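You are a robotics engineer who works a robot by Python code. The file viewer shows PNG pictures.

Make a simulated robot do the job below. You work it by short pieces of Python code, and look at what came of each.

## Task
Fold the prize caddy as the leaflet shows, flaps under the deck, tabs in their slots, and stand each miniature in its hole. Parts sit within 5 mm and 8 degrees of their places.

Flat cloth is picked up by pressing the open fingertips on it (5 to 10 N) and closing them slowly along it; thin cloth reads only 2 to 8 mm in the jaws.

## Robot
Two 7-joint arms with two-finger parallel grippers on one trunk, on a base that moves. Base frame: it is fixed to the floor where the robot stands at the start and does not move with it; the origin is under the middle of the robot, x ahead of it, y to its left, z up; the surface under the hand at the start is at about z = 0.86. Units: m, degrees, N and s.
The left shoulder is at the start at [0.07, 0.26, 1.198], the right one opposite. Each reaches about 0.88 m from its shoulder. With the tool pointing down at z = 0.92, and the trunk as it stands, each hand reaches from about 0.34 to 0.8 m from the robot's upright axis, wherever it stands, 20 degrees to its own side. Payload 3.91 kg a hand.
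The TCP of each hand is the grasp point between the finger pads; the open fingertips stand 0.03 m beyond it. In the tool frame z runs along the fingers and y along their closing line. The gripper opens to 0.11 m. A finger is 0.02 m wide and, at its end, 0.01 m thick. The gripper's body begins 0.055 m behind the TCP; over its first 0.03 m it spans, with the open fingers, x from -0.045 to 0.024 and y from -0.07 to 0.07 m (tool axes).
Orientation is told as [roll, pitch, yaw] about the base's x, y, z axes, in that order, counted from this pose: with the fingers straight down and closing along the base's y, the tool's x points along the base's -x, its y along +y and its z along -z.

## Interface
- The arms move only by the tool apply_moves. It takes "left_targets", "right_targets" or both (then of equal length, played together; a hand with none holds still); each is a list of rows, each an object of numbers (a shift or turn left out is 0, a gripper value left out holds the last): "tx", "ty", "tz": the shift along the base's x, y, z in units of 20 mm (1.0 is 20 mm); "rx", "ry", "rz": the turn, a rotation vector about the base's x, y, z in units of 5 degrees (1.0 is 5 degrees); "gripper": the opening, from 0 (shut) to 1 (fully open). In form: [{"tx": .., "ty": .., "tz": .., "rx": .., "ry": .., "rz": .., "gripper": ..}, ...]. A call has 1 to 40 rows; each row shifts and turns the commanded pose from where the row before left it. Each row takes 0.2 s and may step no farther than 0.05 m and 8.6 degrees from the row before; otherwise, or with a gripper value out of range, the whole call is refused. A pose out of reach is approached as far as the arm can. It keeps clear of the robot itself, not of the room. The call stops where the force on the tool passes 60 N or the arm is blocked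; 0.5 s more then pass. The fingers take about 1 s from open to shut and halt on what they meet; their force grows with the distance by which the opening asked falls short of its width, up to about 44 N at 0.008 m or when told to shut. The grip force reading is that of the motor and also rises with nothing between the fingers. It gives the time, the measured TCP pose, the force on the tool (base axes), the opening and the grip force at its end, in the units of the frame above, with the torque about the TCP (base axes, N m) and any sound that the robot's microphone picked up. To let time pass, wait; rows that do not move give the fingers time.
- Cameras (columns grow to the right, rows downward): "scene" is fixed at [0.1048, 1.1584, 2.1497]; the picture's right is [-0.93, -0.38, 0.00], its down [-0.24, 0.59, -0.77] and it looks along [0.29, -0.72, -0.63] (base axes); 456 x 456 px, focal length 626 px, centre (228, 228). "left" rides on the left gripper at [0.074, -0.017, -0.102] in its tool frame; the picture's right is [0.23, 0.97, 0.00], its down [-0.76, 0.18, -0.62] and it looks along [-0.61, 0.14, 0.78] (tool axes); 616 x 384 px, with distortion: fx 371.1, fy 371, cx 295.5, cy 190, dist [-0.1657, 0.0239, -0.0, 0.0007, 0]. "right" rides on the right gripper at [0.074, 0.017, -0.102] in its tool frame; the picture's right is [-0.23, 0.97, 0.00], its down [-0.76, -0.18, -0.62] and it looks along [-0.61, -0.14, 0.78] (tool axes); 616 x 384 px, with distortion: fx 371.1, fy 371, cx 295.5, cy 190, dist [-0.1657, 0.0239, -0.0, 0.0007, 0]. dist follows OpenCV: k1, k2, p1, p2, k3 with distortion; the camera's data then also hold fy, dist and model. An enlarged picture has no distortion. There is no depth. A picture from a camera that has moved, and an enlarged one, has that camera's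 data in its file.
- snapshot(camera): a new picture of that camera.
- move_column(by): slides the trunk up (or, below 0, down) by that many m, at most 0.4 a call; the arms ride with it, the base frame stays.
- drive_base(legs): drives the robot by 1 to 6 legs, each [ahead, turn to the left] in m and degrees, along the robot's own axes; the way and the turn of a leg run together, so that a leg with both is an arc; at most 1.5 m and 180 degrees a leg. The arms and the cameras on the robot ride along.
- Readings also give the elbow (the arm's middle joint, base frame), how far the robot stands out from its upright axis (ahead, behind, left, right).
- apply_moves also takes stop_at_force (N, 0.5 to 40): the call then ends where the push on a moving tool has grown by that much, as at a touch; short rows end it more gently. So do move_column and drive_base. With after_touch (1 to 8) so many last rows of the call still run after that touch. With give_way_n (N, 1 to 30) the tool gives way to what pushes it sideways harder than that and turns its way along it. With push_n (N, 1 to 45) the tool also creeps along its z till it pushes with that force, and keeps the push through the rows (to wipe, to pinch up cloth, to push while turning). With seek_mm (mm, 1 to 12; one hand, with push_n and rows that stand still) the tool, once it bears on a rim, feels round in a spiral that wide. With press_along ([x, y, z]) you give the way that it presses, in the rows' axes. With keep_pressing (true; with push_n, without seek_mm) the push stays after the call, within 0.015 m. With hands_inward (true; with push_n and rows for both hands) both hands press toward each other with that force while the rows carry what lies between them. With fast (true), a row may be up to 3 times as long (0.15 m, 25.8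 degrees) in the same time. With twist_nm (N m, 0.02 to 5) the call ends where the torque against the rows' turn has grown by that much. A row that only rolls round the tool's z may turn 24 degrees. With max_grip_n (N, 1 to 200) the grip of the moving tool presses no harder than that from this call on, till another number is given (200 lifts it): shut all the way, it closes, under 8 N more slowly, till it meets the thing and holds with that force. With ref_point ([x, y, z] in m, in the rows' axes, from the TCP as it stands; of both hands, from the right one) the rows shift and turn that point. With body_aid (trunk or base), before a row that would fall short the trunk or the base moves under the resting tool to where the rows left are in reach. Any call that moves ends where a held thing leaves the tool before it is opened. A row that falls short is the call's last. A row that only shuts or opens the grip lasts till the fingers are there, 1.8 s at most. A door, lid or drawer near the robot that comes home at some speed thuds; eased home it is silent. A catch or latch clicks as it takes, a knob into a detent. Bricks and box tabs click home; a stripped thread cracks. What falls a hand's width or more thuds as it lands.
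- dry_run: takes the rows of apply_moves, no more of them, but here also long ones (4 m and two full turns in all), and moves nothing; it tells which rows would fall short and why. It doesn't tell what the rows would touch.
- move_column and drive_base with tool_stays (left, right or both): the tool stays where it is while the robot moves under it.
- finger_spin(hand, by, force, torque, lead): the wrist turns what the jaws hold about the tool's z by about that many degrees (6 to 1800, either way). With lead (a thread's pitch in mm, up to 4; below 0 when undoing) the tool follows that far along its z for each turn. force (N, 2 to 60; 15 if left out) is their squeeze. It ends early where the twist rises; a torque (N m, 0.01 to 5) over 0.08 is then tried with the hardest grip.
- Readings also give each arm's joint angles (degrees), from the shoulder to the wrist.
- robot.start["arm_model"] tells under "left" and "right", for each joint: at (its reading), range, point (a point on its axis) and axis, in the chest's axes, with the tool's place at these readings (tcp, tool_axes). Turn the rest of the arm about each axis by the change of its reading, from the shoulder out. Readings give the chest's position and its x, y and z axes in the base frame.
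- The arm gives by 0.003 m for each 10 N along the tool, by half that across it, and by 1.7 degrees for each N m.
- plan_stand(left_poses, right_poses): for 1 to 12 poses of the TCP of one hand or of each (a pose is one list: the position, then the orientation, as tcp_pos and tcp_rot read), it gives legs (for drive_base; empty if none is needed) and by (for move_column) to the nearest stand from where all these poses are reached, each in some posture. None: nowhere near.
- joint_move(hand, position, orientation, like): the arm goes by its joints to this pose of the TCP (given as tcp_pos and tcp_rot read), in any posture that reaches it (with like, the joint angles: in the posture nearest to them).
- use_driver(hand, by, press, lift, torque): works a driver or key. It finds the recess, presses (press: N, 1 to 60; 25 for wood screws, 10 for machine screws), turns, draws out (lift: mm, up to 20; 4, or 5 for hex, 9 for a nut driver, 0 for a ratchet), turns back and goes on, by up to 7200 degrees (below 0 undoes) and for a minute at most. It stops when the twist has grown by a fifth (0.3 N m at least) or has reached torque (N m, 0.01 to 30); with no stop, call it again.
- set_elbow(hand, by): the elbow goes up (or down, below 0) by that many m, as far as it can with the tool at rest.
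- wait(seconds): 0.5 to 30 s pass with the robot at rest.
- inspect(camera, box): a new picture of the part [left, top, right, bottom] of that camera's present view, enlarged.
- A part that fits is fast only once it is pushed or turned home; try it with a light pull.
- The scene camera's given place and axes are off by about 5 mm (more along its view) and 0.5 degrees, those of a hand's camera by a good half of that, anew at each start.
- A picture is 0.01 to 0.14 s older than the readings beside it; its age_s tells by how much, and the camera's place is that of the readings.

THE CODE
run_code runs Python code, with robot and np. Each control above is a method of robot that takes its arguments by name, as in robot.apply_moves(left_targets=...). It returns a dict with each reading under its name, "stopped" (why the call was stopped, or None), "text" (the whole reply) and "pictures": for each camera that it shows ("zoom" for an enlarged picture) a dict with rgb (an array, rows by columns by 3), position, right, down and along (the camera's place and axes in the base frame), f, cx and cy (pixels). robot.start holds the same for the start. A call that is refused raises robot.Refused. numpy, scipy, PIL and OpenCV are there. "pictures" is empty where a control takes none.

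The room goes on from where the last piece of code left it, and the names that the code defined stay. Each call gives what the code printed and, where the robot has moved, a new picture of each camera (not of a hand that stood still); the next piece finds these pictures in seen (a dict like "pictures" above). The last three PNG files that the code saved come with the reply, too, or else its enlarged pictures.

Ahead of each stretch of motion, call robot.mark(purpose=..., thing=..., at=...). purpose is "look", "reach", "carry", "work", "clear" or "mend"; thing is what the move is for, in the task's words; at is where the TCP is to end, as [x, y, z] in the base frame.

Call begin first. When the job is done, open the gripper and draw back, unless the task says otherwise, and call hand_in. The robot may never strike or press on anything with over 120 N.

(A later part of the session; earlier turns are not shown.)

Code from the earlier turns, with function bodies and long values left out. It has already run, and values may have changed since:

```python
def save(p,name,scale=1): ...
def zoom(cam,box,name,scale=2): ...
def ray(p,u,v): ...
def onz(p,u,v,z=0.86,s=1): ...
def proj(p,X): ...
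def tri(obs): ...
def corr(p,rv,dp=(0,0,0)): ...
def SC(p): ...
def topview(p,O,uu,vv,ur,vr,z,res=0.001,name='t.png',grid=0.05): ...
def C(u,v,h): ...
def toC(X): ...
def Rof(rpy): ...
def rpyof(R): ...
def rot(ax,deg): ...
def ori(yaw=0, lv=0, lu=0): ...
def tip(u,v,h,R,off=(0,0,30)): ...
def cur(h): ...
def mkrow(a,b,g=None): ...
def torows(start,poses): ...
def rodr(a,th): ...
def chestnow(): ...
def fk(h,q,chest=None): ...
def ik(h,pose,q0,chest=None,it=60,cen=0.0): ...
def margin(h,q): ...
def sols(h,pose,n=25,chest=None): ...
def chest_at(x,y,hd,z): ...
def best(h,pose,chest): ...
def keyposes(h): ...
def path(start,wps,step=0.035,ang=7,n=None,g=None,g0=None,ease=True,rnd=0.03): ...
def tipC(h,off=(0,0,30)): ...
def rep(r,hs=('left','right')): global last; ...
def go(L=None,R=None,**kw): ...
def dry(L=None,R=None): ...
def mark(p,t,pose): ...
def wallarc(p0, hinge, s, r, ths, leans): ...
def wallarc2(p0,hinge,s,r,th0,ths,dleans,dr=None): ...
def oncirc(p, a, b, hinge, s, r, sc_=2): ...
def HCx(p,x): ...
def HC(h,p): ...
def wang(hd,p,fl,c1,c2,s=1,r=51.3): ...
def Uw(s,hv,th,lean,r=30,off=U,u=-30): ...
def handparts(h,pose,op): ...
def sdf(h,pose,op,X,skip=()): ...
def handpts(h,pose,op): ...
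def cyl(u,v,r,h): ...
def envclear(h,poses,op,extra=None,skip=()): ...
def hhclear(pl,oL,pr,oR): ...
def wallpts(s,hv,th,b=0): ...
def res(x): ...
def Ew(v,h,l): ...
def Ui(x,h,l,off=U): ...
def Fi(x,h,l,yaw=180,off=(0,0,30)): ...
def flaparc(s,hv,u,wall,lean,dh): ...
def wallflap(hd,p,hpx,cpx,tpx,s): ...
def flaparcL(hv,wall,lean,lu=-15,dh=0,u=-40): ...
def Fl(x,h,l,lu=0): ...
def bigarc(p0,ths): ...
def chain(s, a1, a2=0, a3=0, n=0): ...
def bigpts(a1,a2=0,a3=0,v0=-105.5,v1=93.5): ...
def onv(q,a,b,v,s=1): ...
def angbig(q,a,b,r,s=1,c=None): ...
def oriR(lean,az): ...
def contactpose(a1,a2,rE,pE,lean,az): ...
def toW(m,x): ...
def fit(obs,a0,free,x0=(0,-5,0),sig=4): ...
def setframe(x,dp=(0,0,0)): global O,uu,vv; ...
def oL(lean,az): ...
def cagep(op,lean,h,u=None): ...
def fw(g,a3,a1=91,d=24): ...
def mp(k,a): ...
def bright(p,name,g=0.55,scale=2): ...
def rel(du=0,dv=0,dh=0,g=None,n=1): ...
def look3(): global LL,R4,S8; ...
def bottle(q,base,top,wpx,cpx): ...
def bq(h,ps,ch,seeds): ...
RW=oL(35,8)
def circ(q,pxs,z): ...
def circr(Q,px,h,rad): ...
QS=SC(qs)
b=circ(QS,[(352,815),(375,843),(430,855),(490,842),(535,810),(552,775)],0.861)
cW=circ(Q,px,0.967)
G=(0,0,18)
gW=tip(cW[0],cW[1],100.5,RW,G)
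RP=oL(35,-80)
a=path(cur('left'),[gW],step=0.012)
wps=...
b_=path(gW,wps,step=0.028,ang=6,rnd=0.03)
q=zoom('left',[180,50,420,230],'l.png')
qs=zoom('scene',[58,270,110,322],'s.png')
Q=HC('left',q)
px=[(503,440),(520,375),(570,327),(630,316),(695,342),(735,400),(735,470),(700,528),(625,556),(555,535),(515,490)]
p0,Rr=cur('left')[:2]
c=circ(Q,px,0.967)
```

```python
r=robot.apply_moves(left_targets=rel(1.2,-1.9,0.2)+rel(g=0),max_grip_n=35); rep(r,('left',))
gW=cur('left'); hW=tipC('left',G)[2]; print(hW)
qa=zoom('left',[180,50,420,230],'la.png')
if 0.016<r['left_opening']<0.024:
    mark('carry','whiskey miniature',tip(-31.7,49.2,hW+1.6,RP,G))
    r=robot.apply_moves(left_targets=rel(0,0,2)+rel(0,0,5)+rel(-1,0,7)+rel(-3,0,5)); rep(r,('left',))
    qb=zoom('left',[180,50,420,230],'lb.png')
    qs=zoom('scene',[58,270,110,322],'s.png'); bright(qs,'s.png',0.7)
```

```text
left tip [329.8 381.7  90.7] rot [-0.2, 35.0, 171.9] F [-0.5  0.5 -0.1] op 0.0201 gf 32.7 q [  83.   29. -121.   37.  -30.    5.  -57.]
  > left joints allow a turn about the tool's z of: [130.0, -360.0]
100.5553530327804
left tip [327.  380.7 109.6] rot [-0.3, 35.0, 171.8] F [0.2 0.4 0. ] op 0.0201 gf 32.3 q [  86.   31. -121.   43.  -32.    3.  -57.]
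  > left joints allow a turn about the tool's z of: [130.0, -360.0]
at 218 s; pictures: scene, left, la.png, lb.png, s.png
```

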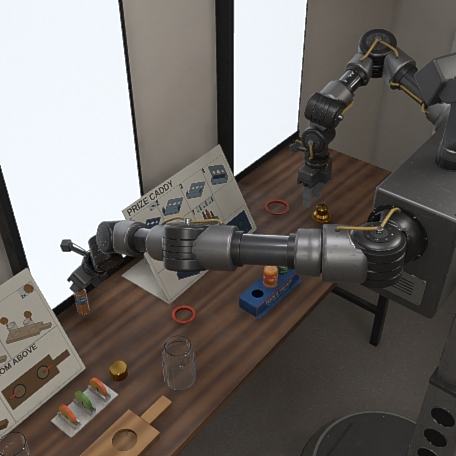

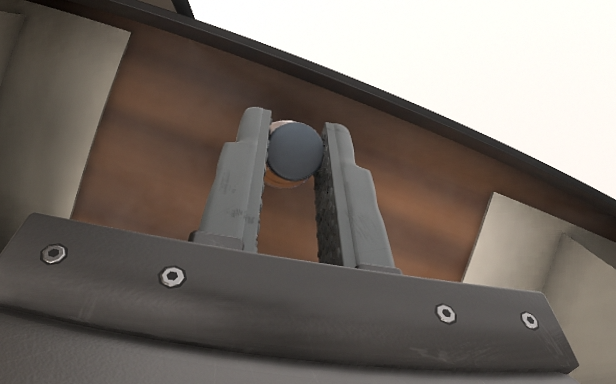

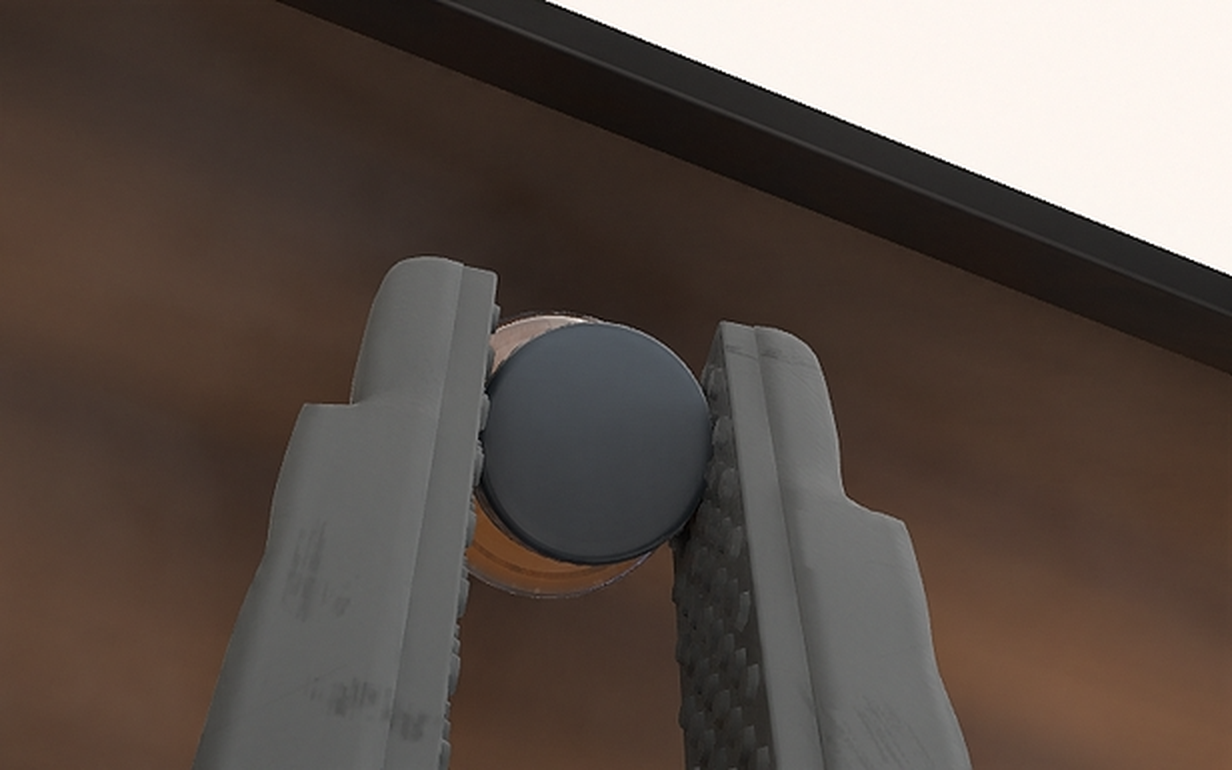

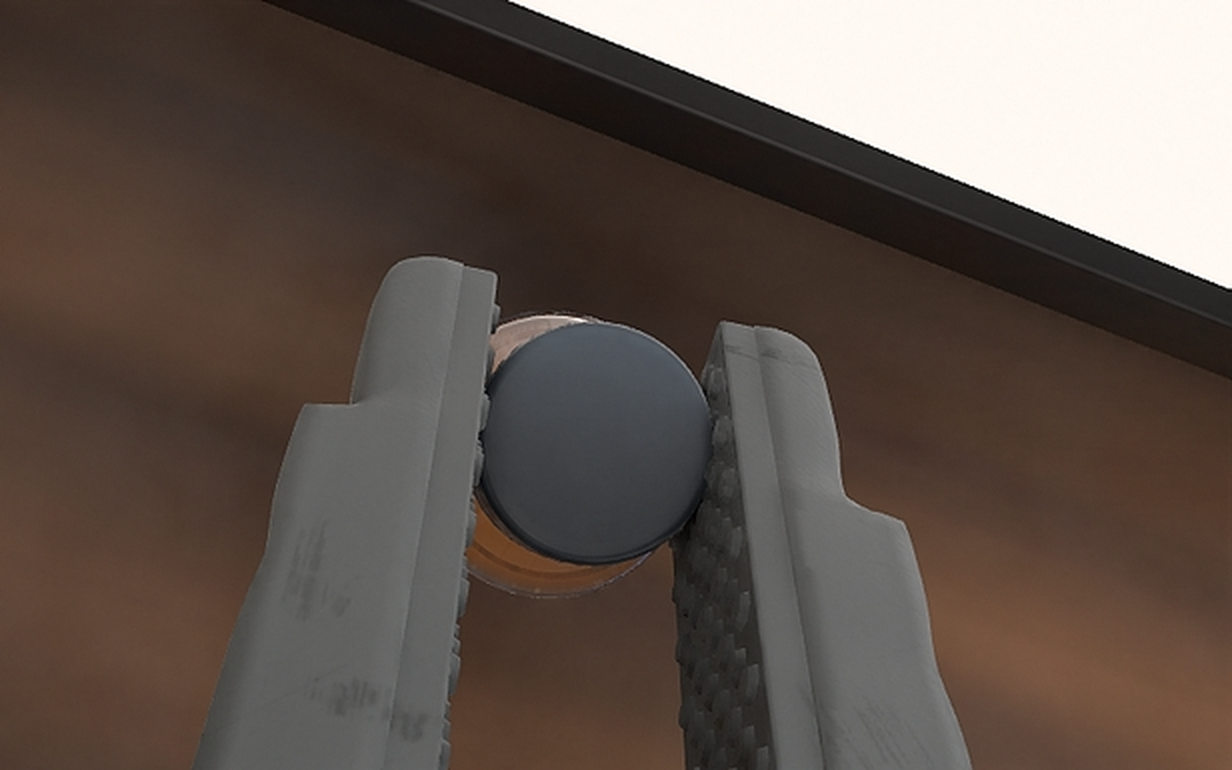

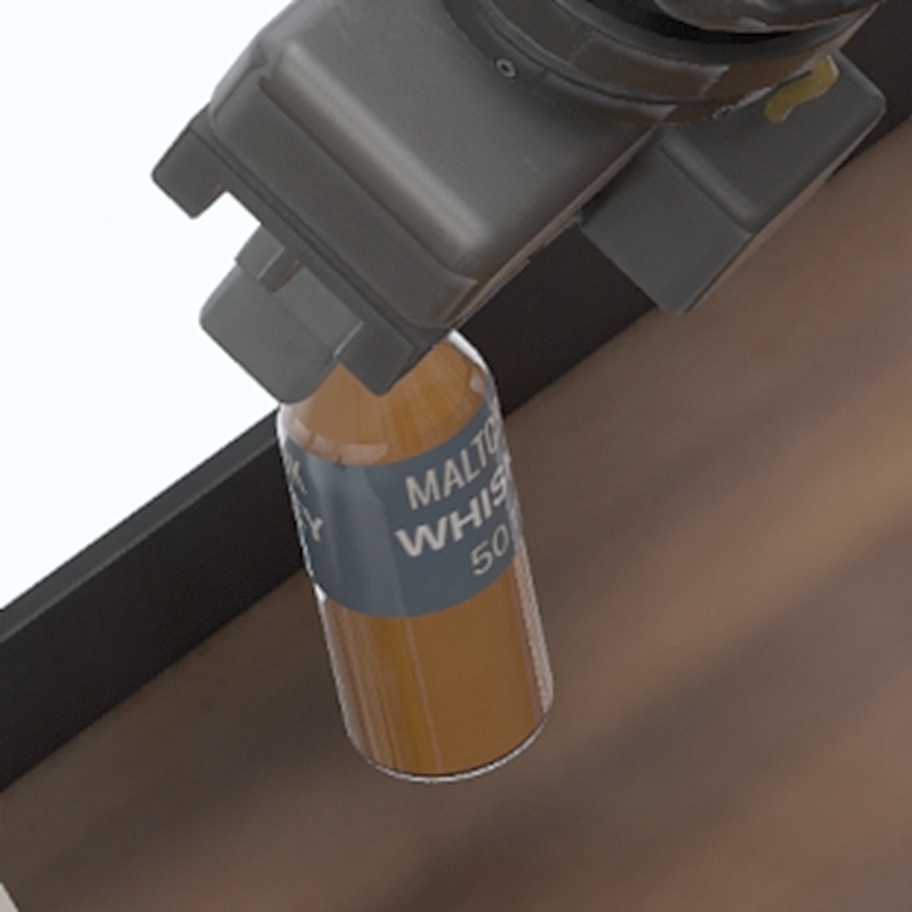

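```python
wps=[tip(215,345,hW+55,oL(35,0),G),tip(70,250,hW+62,oL(35,-35),G),tip(-8,130,hW+58,oL(35,-72),G),tip(-30,86,hW+54,RP,G)]
rows=path(cur('left'),wps,step=0.028,ang=6,rnd=0.03)
envclear('left',rows,30)
if dry(L=rows):
    r=go(L=rows)
    q=zoom('left',[190,40,410,200],'l.png'); bright(q,'l.png',0.7)
    qs=zoom('scene',[222,252,298,328],'s.png')
    qr=zoom('right',[0,20,240,200],'r.png')
```

```text
left clear {'whiskey': (2, 'finger', 0)}
dry: every row is in reach
left tip [-30.4  79.8 146.5] rot [0.7, 35.1, 83.9] F [ 0.2 -0.8 -1. ] op 0.0201 gf 32.3 q [  95.   50. -120.  124.  -32.   -5. -103.]
right tip [ -21.  -223.6  193.4] rot [-0.2, -0.2, 163.7] F [-0.6  0.1 -0.3] op 0.0464 gf 0.0 q [ 108.   20. -114.  118.  -67.    7.    5.]
  > left joints allow a turn about the tool's z of: [70.0, -270.0]
at 223 s; pictures: scene, left, l.png, s.png, r.png
```

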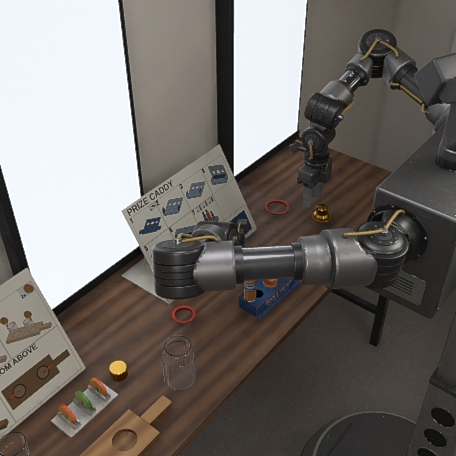

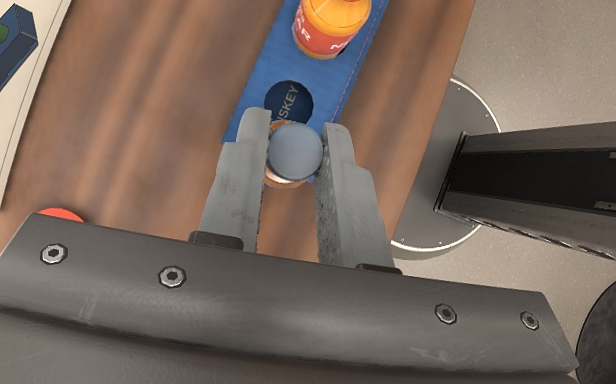

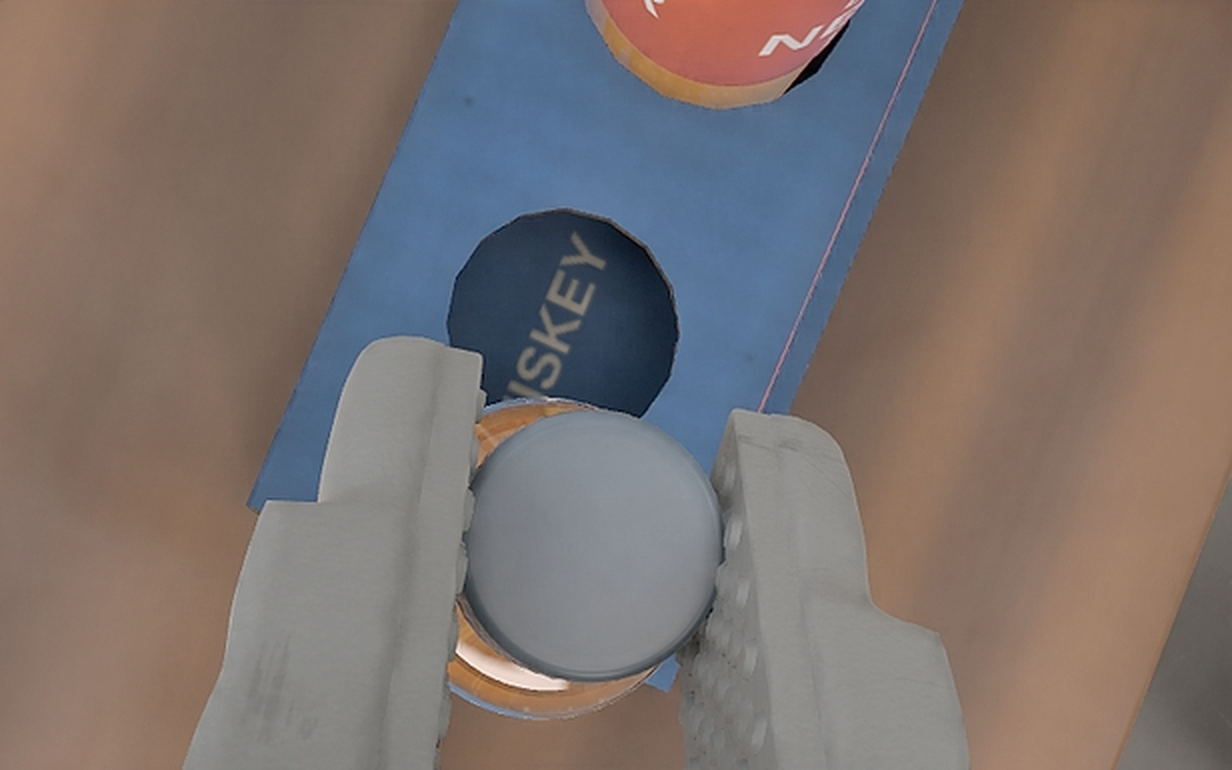

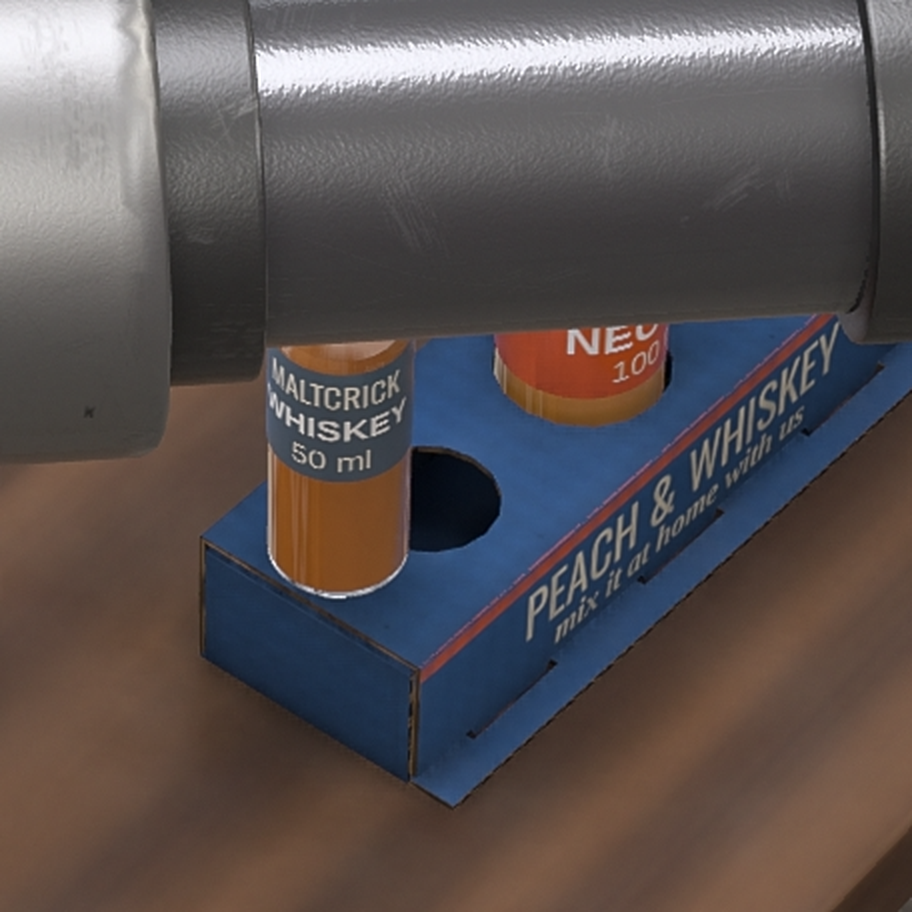

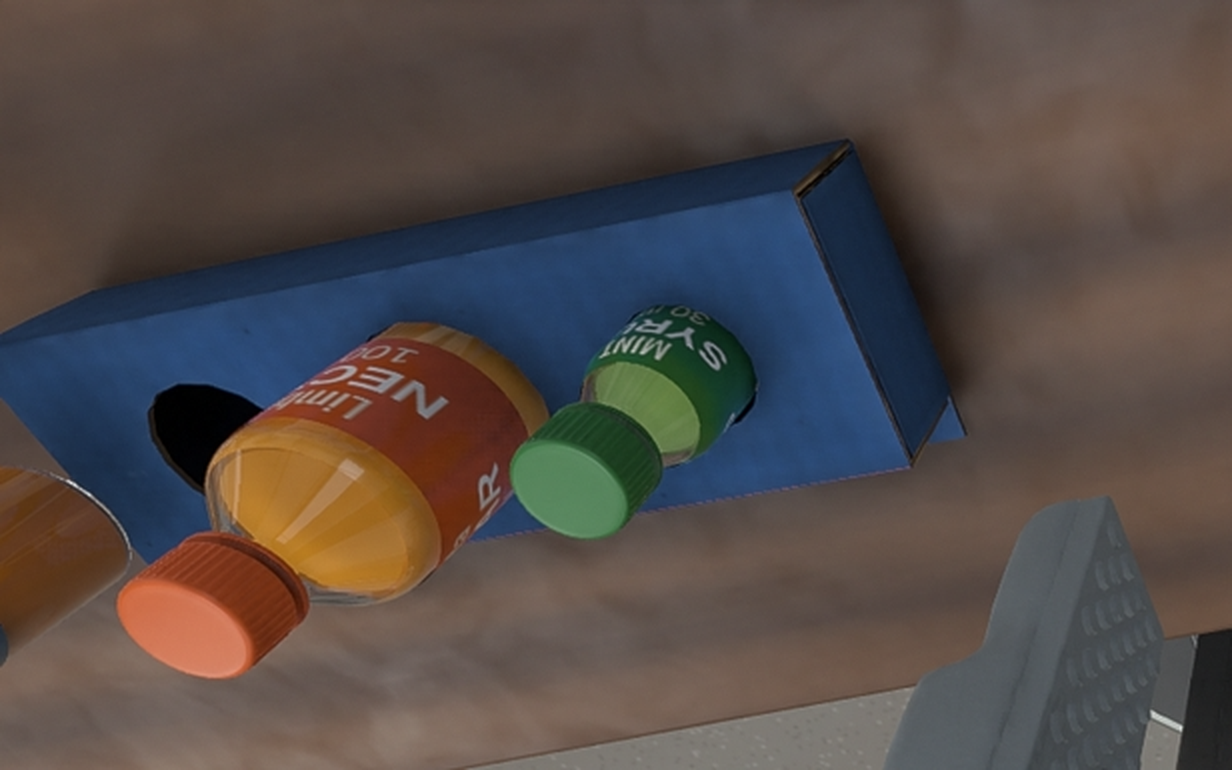

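```python
Q=HC('left',q); QS=SC(qs); QR=HC('right',qr)
hb=tipC('left',G)[2]-hW
H1=circ(Q,[(447,320),(456,277),(482,240),(522,215),(566,208),(610,220),(647,248),(671,288),(679,335),(669,379),(642,417)],0.9003)
cc=circ(Q,[(466,545),(485,472),(540,422),(605,410),(670,437),(712,490),(722,560),(695,635),(650,668),(590,679),(525,655),(480,605)],0.86+(hb+107)/1000)
sh_=circr(Q,[(490,405),(540,397),(590,405),(452,690),(495,714),(545,720),(600,708),(645,680)],hb+67,16)
print(hb,H1,cc,sh_)
H2=circr(QS,[(424,446),(455,451),(482,465),(498,486),(501,510),(489,531),(466,546),(437,551)],40.3,H1[2])
H3=circr(QR,[(205,493),(176,468),(155,438),(148,411),(156,392),(180,383),(213,386),(247,400)],40.3,H1[2])
for h in (53,55,57):
    print(h,H2-circr(QS,[(267,550),(277,574),(300,591),(335,599),(370,592),(397,574),(409,548)],h,16),
      H3-circr(QR,[(25,467),(60,477),(92,497),(118,525),(131,552)],h,16))
print(H1[:2]-sh_,H1[:2]-cc[:2])
```

```text
55.71905111181087 [-31.6573  49.786   17.256 ] [-33.1948  87.4471  10.1724] [-33.2456  87.5465]
53 [  0.2513 -35.3706] [  3.4085 -42.7835]
55 [  1.3698 -36.9192] [  2.8221 -40.43  ]
57 [  2.4884 -38.4677] [  2.2356 -38.0763]
[  1.5884 -37.7606] [  1.5375 -37.6612]
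at 223 s; pictures: none, as the robot has not moved
```

```python
fr=[(0.12,0.05),(0.27,0.17),(0.3,0.22),(0.21,0.24),(0.08,0.2),(0.02,0.12)]
rows=sum([rel(1.9*a_,-37.7*a_,-12*c_) for a_,c_ in fr],[])
r=robot.apply_moves(left_targets=rows); rep(r,('left',))
print(tipC('left',G)[2]-hW)
q=zoom('left',[190,40,410,200],'l.png'); bright(q,'l.png',0.7)
qs=zoom('scene',[240,272,280,312],'s.png')
qr=zoom('right',[0,90,70,150],'r.png'); bright(qr,'r.png',0.7)
```

```text
left tip [-27.8  41.8 133.1] rot [0.6, 35.1, 83.9] F [-0.4  0.7  0.2] op 0.0201 gf 32.7 q [  92.   43. -119.  123.  -30.   -9. -100.]
  > left joints allow a turn about the tool's z of: [70.0, -270.0]
42.31875952759535
at 225 s; pictures: scene, left, l.png, s.png, r.png
```

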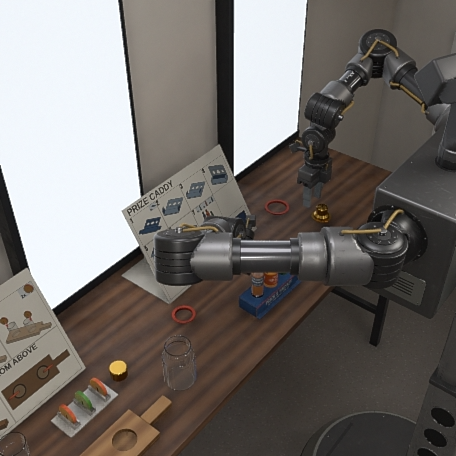

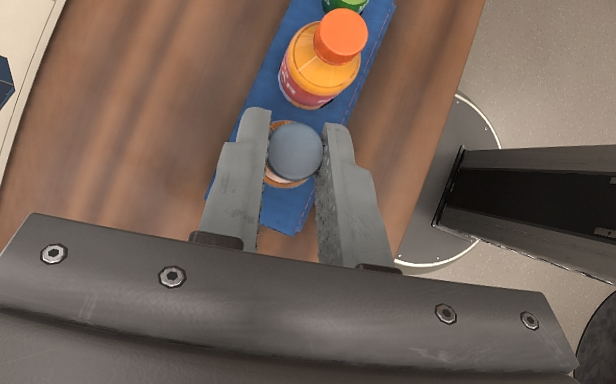

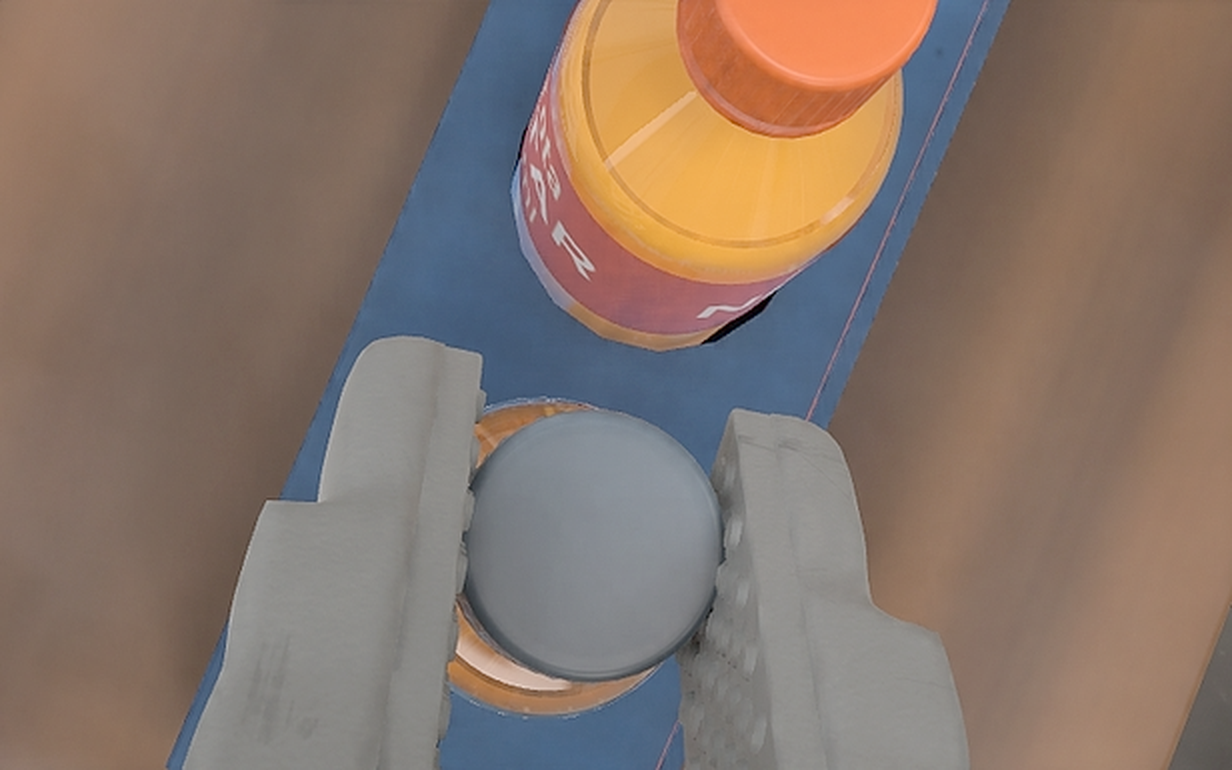

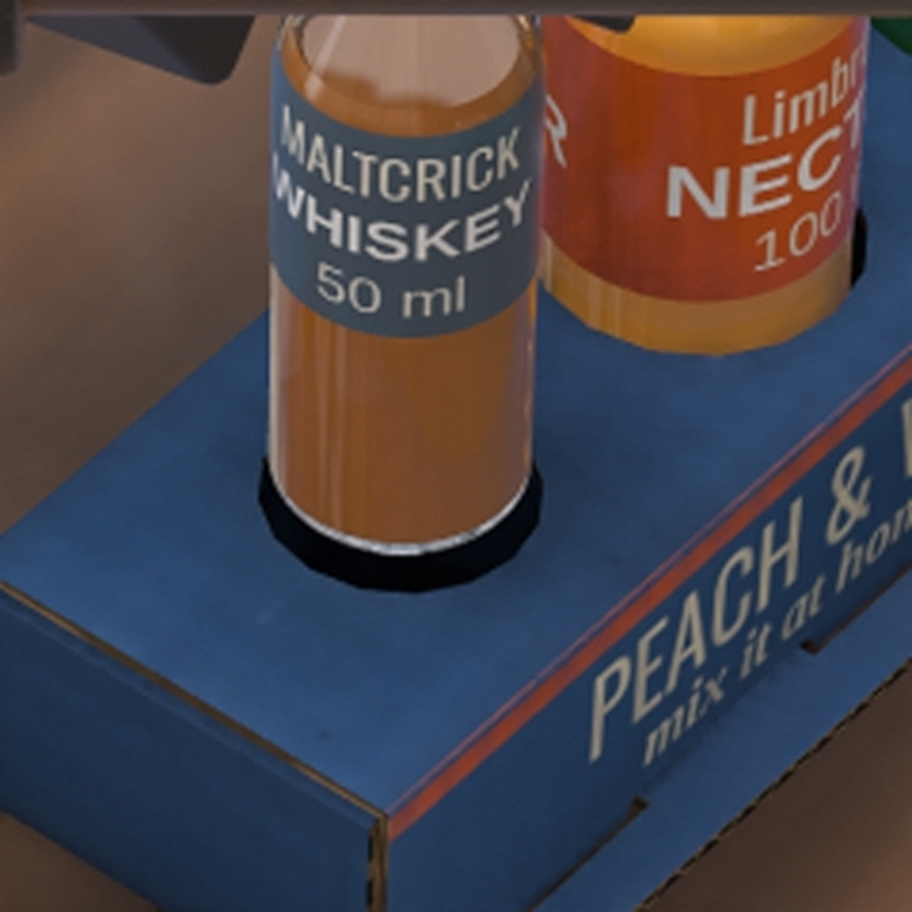

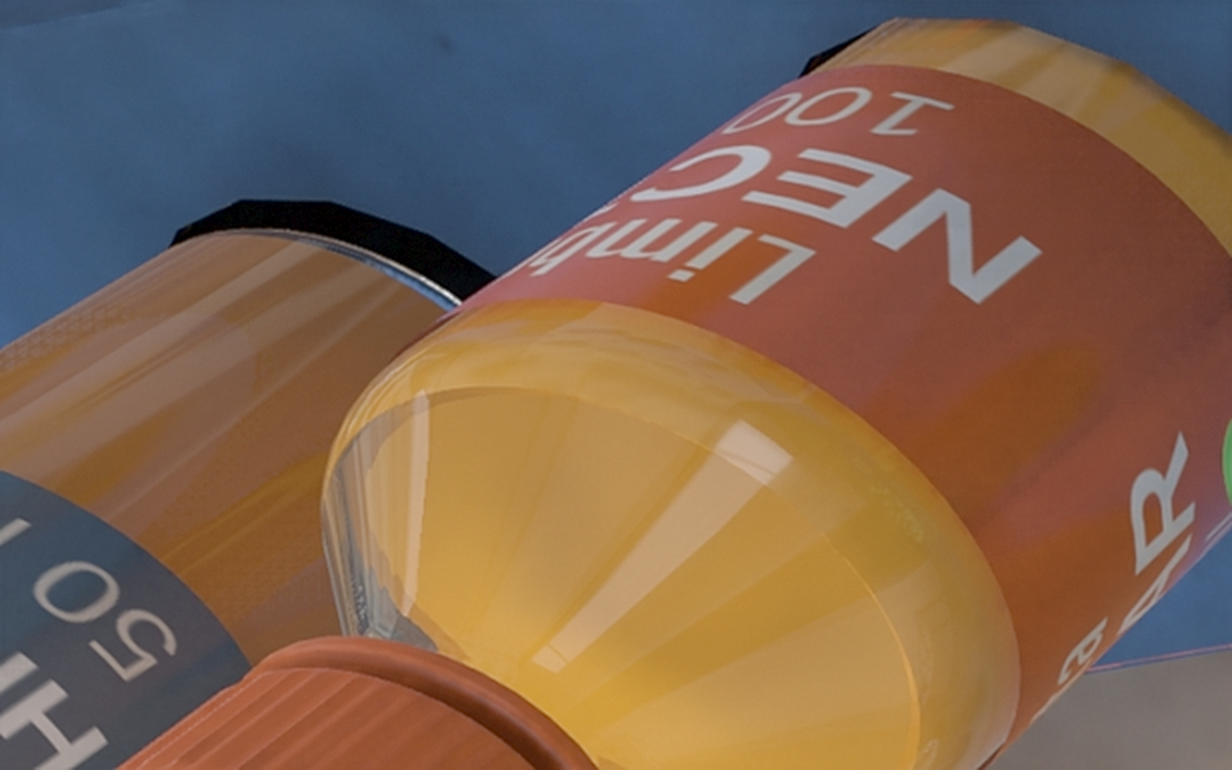

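```python
QS=SC(qs); QR=HC('right',qr)
H2=circr(QS,[(259,494),(271,534),(304,566),(355,587),(416,591),(473,581),(516,555),(539,515),(540,480)],40.3,17.3)
H3=circr(QR,[(178,229),(237,199),(327,201),(427,234),(495,277)],40.3,17.3)
best=None
for h in np.arange(41,48,0.25):
    d2=H2-circr(QS,[(269,467),(288,507),(335,542),(400,556),(460,544),(508,512),(531,470)],h,16)
    d3=H3-circr(QR,[(170,246),(215,231),(270,228),(340,240),(405,267),(460,302)],h,16)
    e=np.linalg.norm(d2-d3)
    if best is None or e<best[0]: best=(e,h,d2,d3)
print(best)
d=(best[2]+best[3])/2
if np.linalg.norm(d)<1.2:
    rows=rel(d[0],d[1],-1.5)+rel(0,0,-1.8)+rel(0,0,-2.2)+rel(0,0,-3)+[rel(0,0,-4.5)[0]]*6+rel(0,0,-3.5)+rel(0,0,-2)+rel(0,0,-1.2)+rel(0,0,-1)+rel(0,0,-1)+rel(0,0,-1)+rel(0,0,-1)
    r=robot.apply_moves(left_targets=rows,stop_at_force=4); rep(r,('left',))
    print(tipC('left',G)[2]-hW)
    qs=zoom('scene',[232,252,308,328],'s.png')
    qr=zoom('right',[0,20,240,200],'r.png'); bright(qr,'r.png',0.7)
```

```text
(np.float64(0.4008633124531497), np.float64(44.5), array([-0.8733,  0.788 ]), array([-0.5538,  1.0301]))
STOPPED stopped in row 15 (left hand): the force on the tool changed by as much as was asked; the commanded pose now lies on the row's line, as far along as the tool got
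left tip [-28.2  43.3  92.3] rot [0.1, 34.9, 83.7] F [-0.1  0.7  0.5] op 0.0201 gf 32.8 q [  87.   42. -120.  119.  -27.  -10. -105.]
  > left joints allow a turn about the tool's z of: [70.0, -280.0]
  > stopped in row 15 (left hand): the force on the tool changed by as much as was asked; the commanded pose now lies on the row's line, as far along as the tool got
1.5819356864152923
at 228 s; pictures: scene, left, s.png, r.png
```

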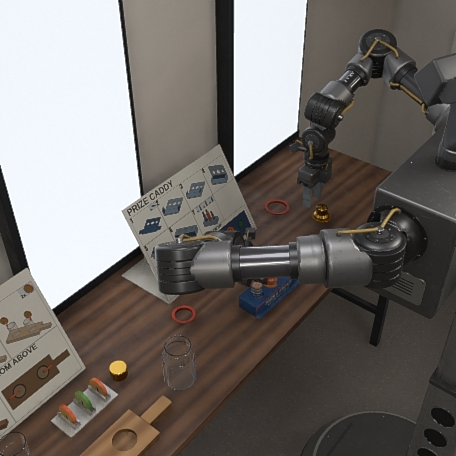

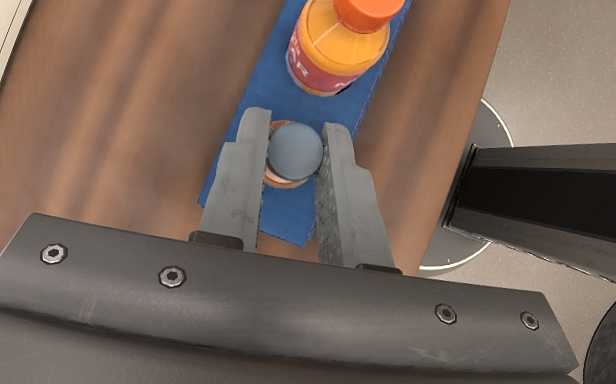

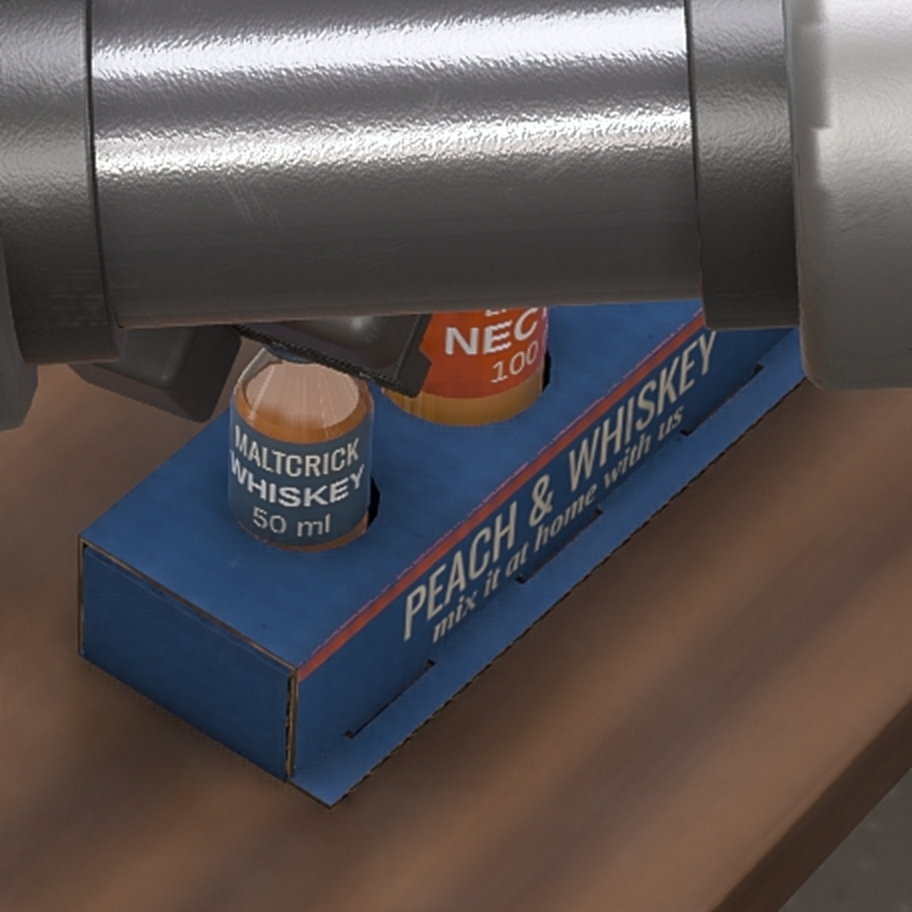

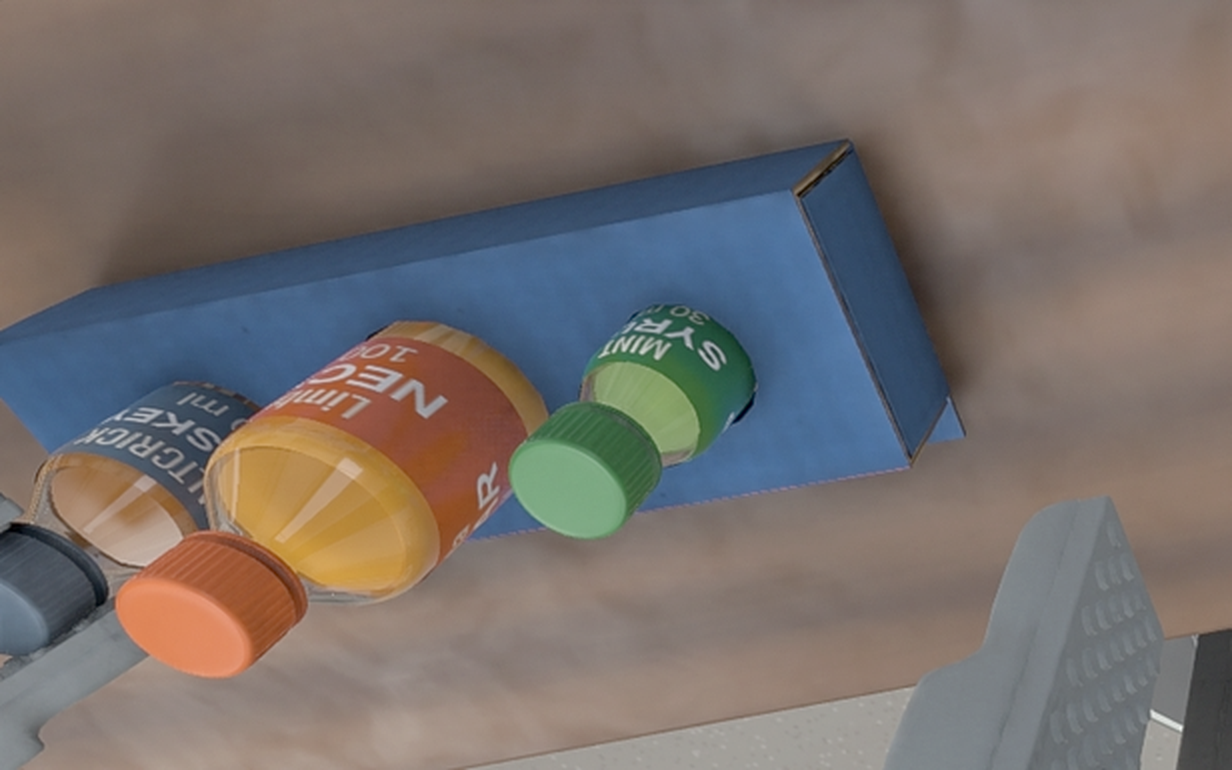

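```python
park=tip(-50,185,235,RP,G)
t=tipC('left',G)
rows=path(cur('left'),[tip(t[0]-4,t[1]+25,t[2]+45,RP,G),park],step=0.035,rnd=0.02)
envclear('left',rows,50)
if dry(L=rows):
    mark('clear','whiskey miniature',park)
    r=robot.apply_moves(left_targets=rel(g=50)); rep(r,('left',))
    if r['left_opening']>0.04:
        r=go(L=rows)
        q=zoom('left',[200,0,460,150],'l.png')
        qs=zoom('scene',[226,244,314,332],'s.png')
        qr=zoom('right',[0,20,240,200],'r.png'); bright(qr,'r.png',0.7)
```

```text
left clear {}
dry: every row is in reach
left tip [-28.9  43.3  92.4] rot [0.1, 34.9, 83.5] F [ 0.3 -0.5  0. ] op 0.0502 gf 0.1 q [  87.   42. -120.  119.  -27.  -11. -105.]
  > left_mean force: [0.15, 0.16, -0.08]
  > right_mean force: [-0.25, -0.15, -0.14]
  > left joints allow a turn about the tool's z of: [70.0, -280.0]
left tip [-48.7 176.8 225.5] rot [-0.1, 35.2, 83.5] F [ 0.6 -0.   0.7] op 0.0502 gf 0.0 q [ 110.   68. -120.  129.  -44.   10. -107.]
right tip [ -21.3 -223.6  193.6] rot [-0.1, -0.2, 163.7] F [-0.4  0.7 -0.5] op 0.0464 gf 0.0 q [ 108.   20. -114.  118.  -67.    7.    5.]
  > left joints allow a turn about the tool's z of: [60.0, -270.0]
at 231 s; pictures: scene, left, l.png, s.png, r.png
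```

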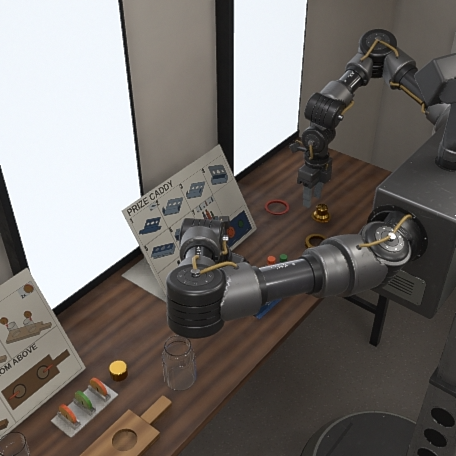

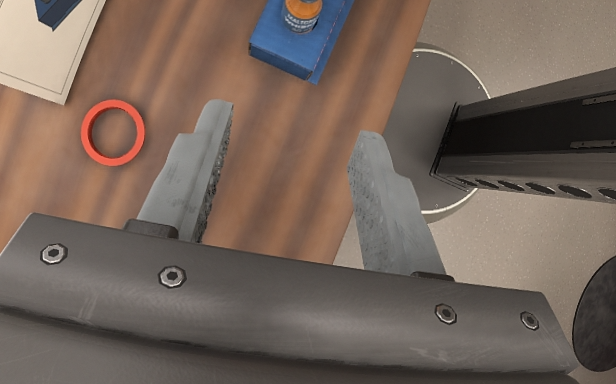

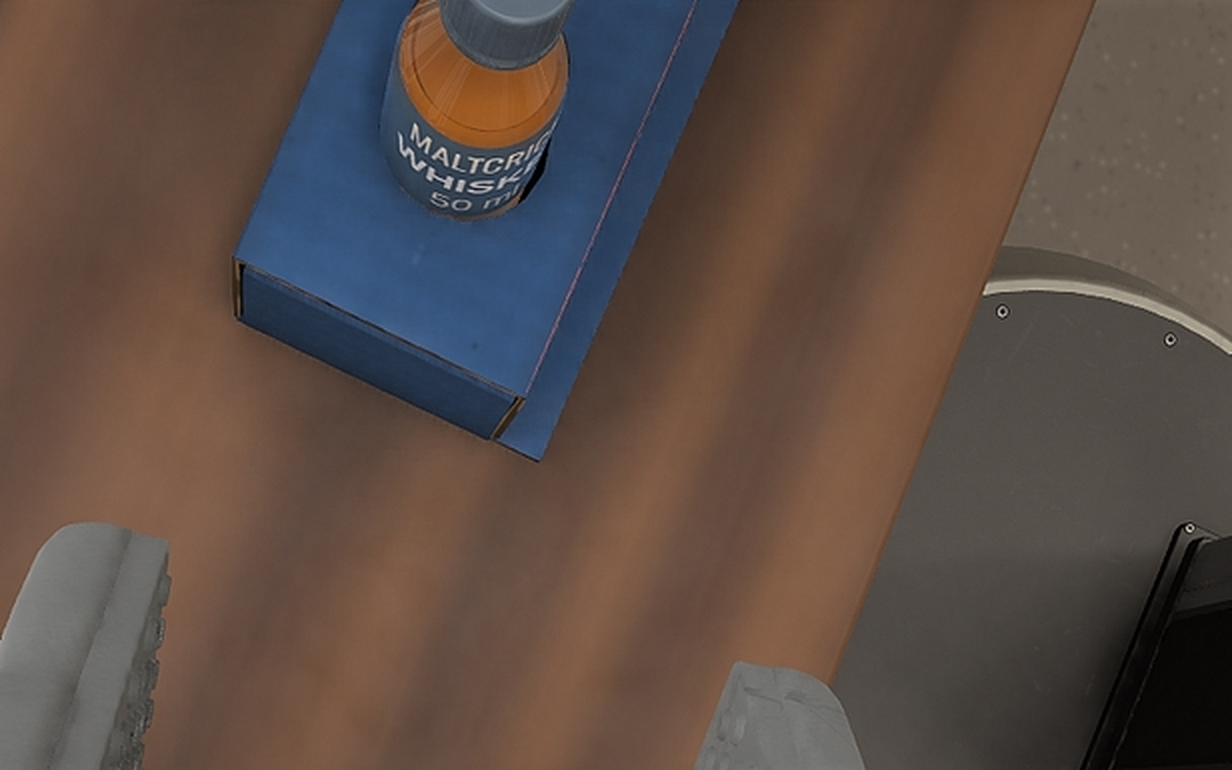

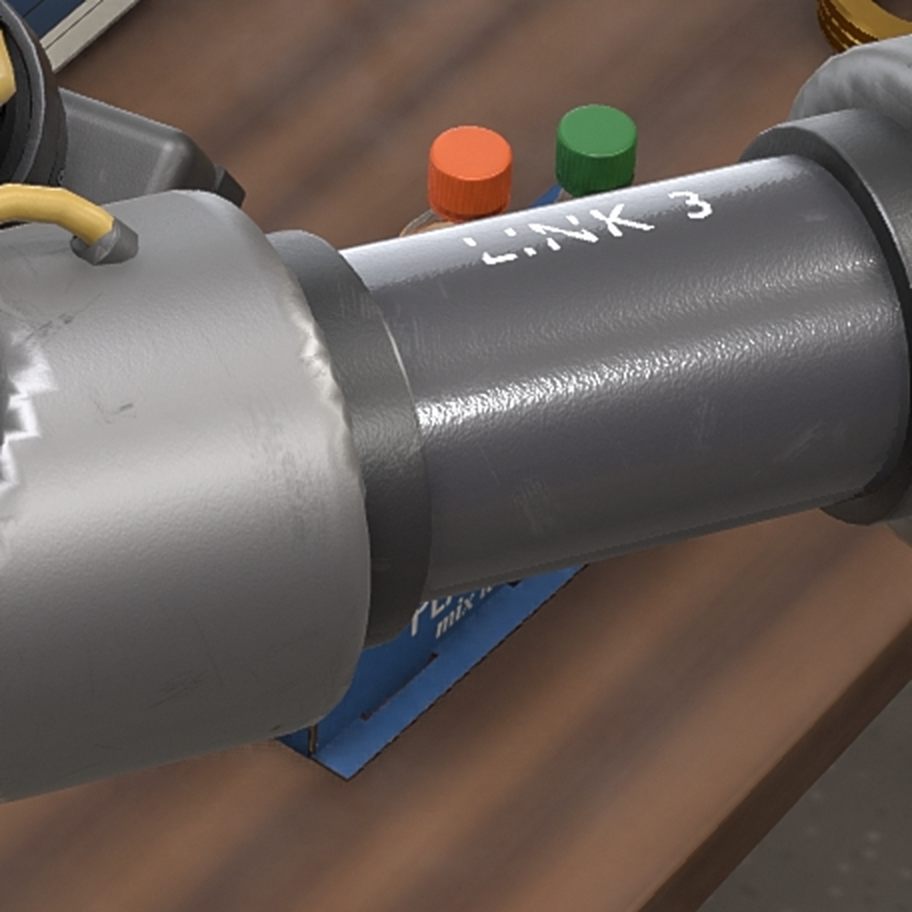

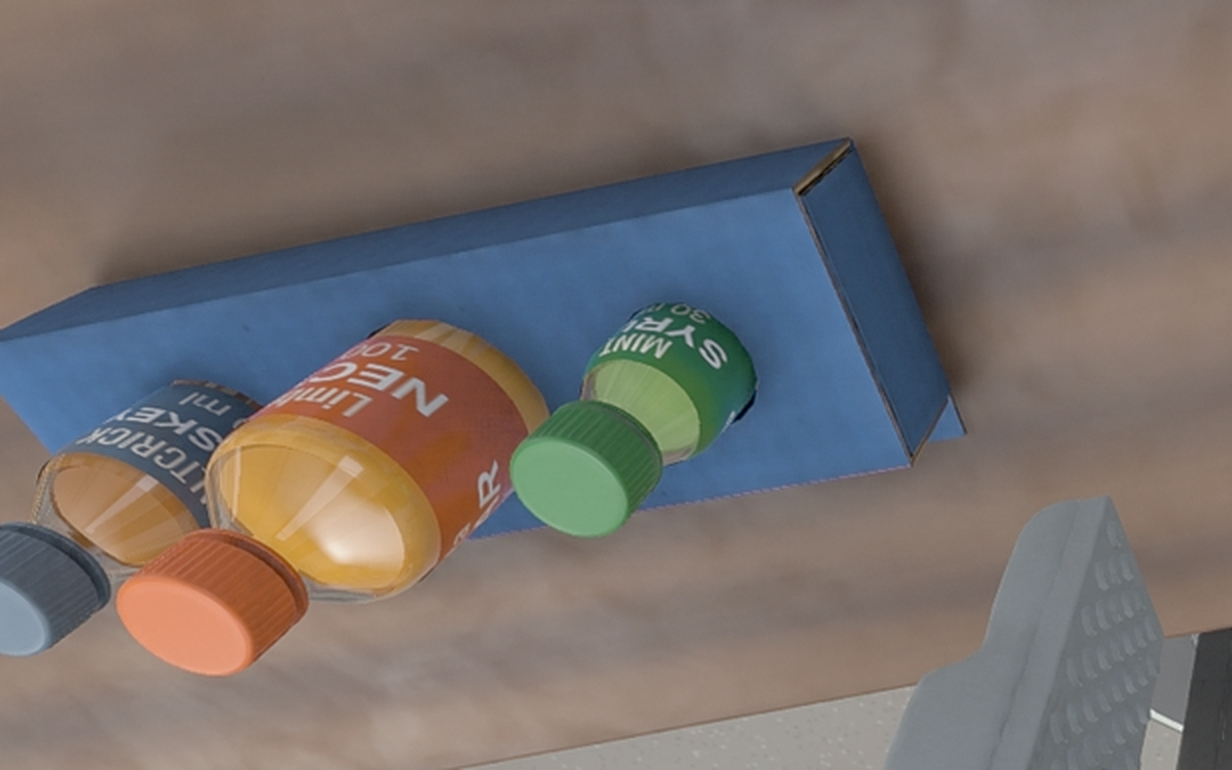

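```python
QR=HC('right',qr); QL=HC('left',q)
capS=circ(QR,[(511,470),(522,445),(555,437),(595,452),(625,490),(622,522),(590,536),(550,527),(522,502)],0.86+0.0956)
holS=circr(QR,[(632,312),(655,302),(685,303),(715,317),(742,343),(756,372),(757,398),(745,418)],40.3,14.85)
capN=circ(QR,[(117,603),(130,584),(165,582),(210,598),(243,630),(251,657),(235,673),(195,671),(150,650),(125,625)],0.86+0.1276)
holN=circr(QR,[(370,334),(397,320),(436,320),(478,335),(516,363),(541,396)],40.3,21.3)
print('syrup',capS,holS,np.degrees(np.linalg.norm(capS[:2]-holS)/55))
print('nectar',capN,holN,np.degrees(np.linalg.norm(capN[:2]-holN)/87))
capW=circr(QL,[(440,20),(452,48),(480,66),(510,71),(540,60),(559,38)],93.6,10.6)
holW=circr(QL,[(379,130),(388,168),(412,197),(445,215),(480,219),(513,208),(537,185),(548,155)],40.3,17.3)
print('whiskey',capW,holW,np.degrees(np.linalg.norm(capW-holW)/53))
for nm,Qx,top,bot in [('R back',QR,(793,189),(848,138)),('R front',QR,(912,464),(950,393)),('L back',QL,(233,257),(235,318)),('L front',QL,(526,396),(498,440))]:
    a_=toC(onz(Qx,*top,0.9003,2)); b_=toC(onz(Qx,*bot,0.8612,2))
    print(nm,np.round(a_-b_,1),np.round(np.degrees(np.arctan2((a_-b_)[:2],39)),1))
qs=zoom('scene',[115,140,265,290],'s.png')
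```

```text
syrup [-33.8483 -66.5312  10.6364] [-33.6183 -67.4066] 0.9428708652874328
nectar [-31.4942  -8.094   10.2743] [-30.8413  -9.8049] 1.2059840089258782
whiskey [-28.1159  51.9069] [-28.9005  50.3115] 1.9219605010592644
R back [ 0.1 -0.9 39.1] [ 0.2 -1.3]
R front [-0.1 -0.8 39.1] [-0.2 -1.1]
L back [ 0.3 -0.2 39.1] [ 0.5 -0.3]
L front [ 0.4  0.1 39.1] [0.5 0.1]
at 231 s; pictures: s.png
```

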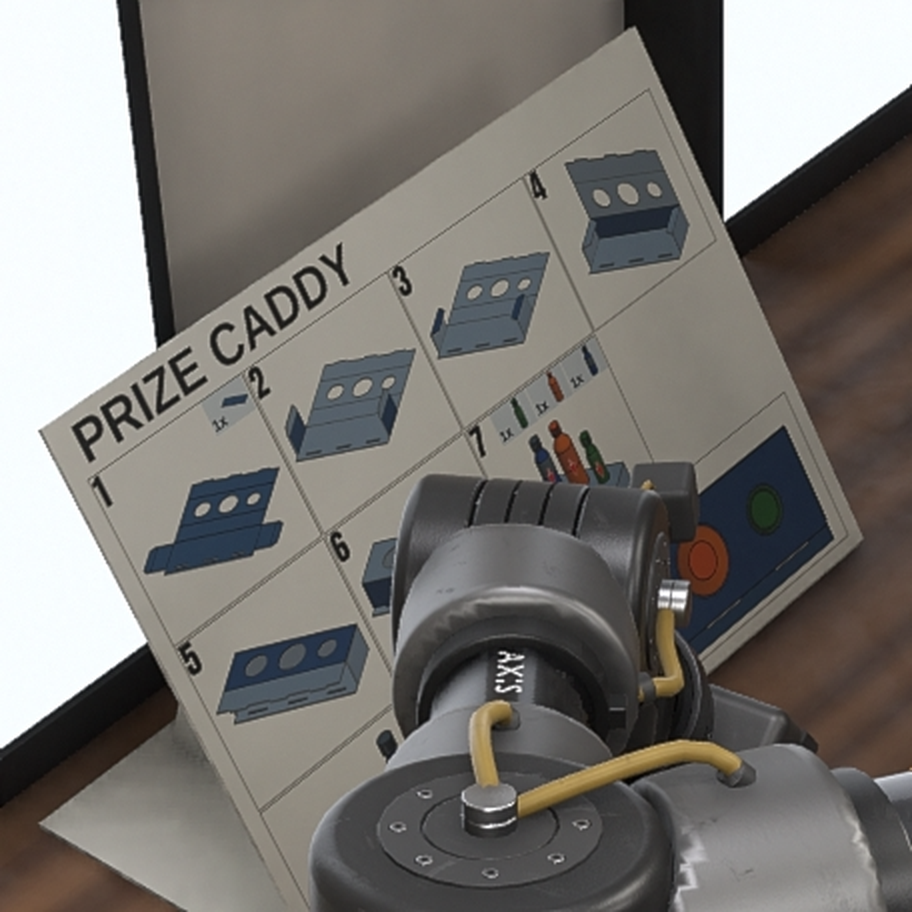

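```python
qs=zoom('scene',[190,192,224,226],'s.png'); bright(qs,'s.png',0.7)
```

```text
at 231 s; pictures: s.png
```

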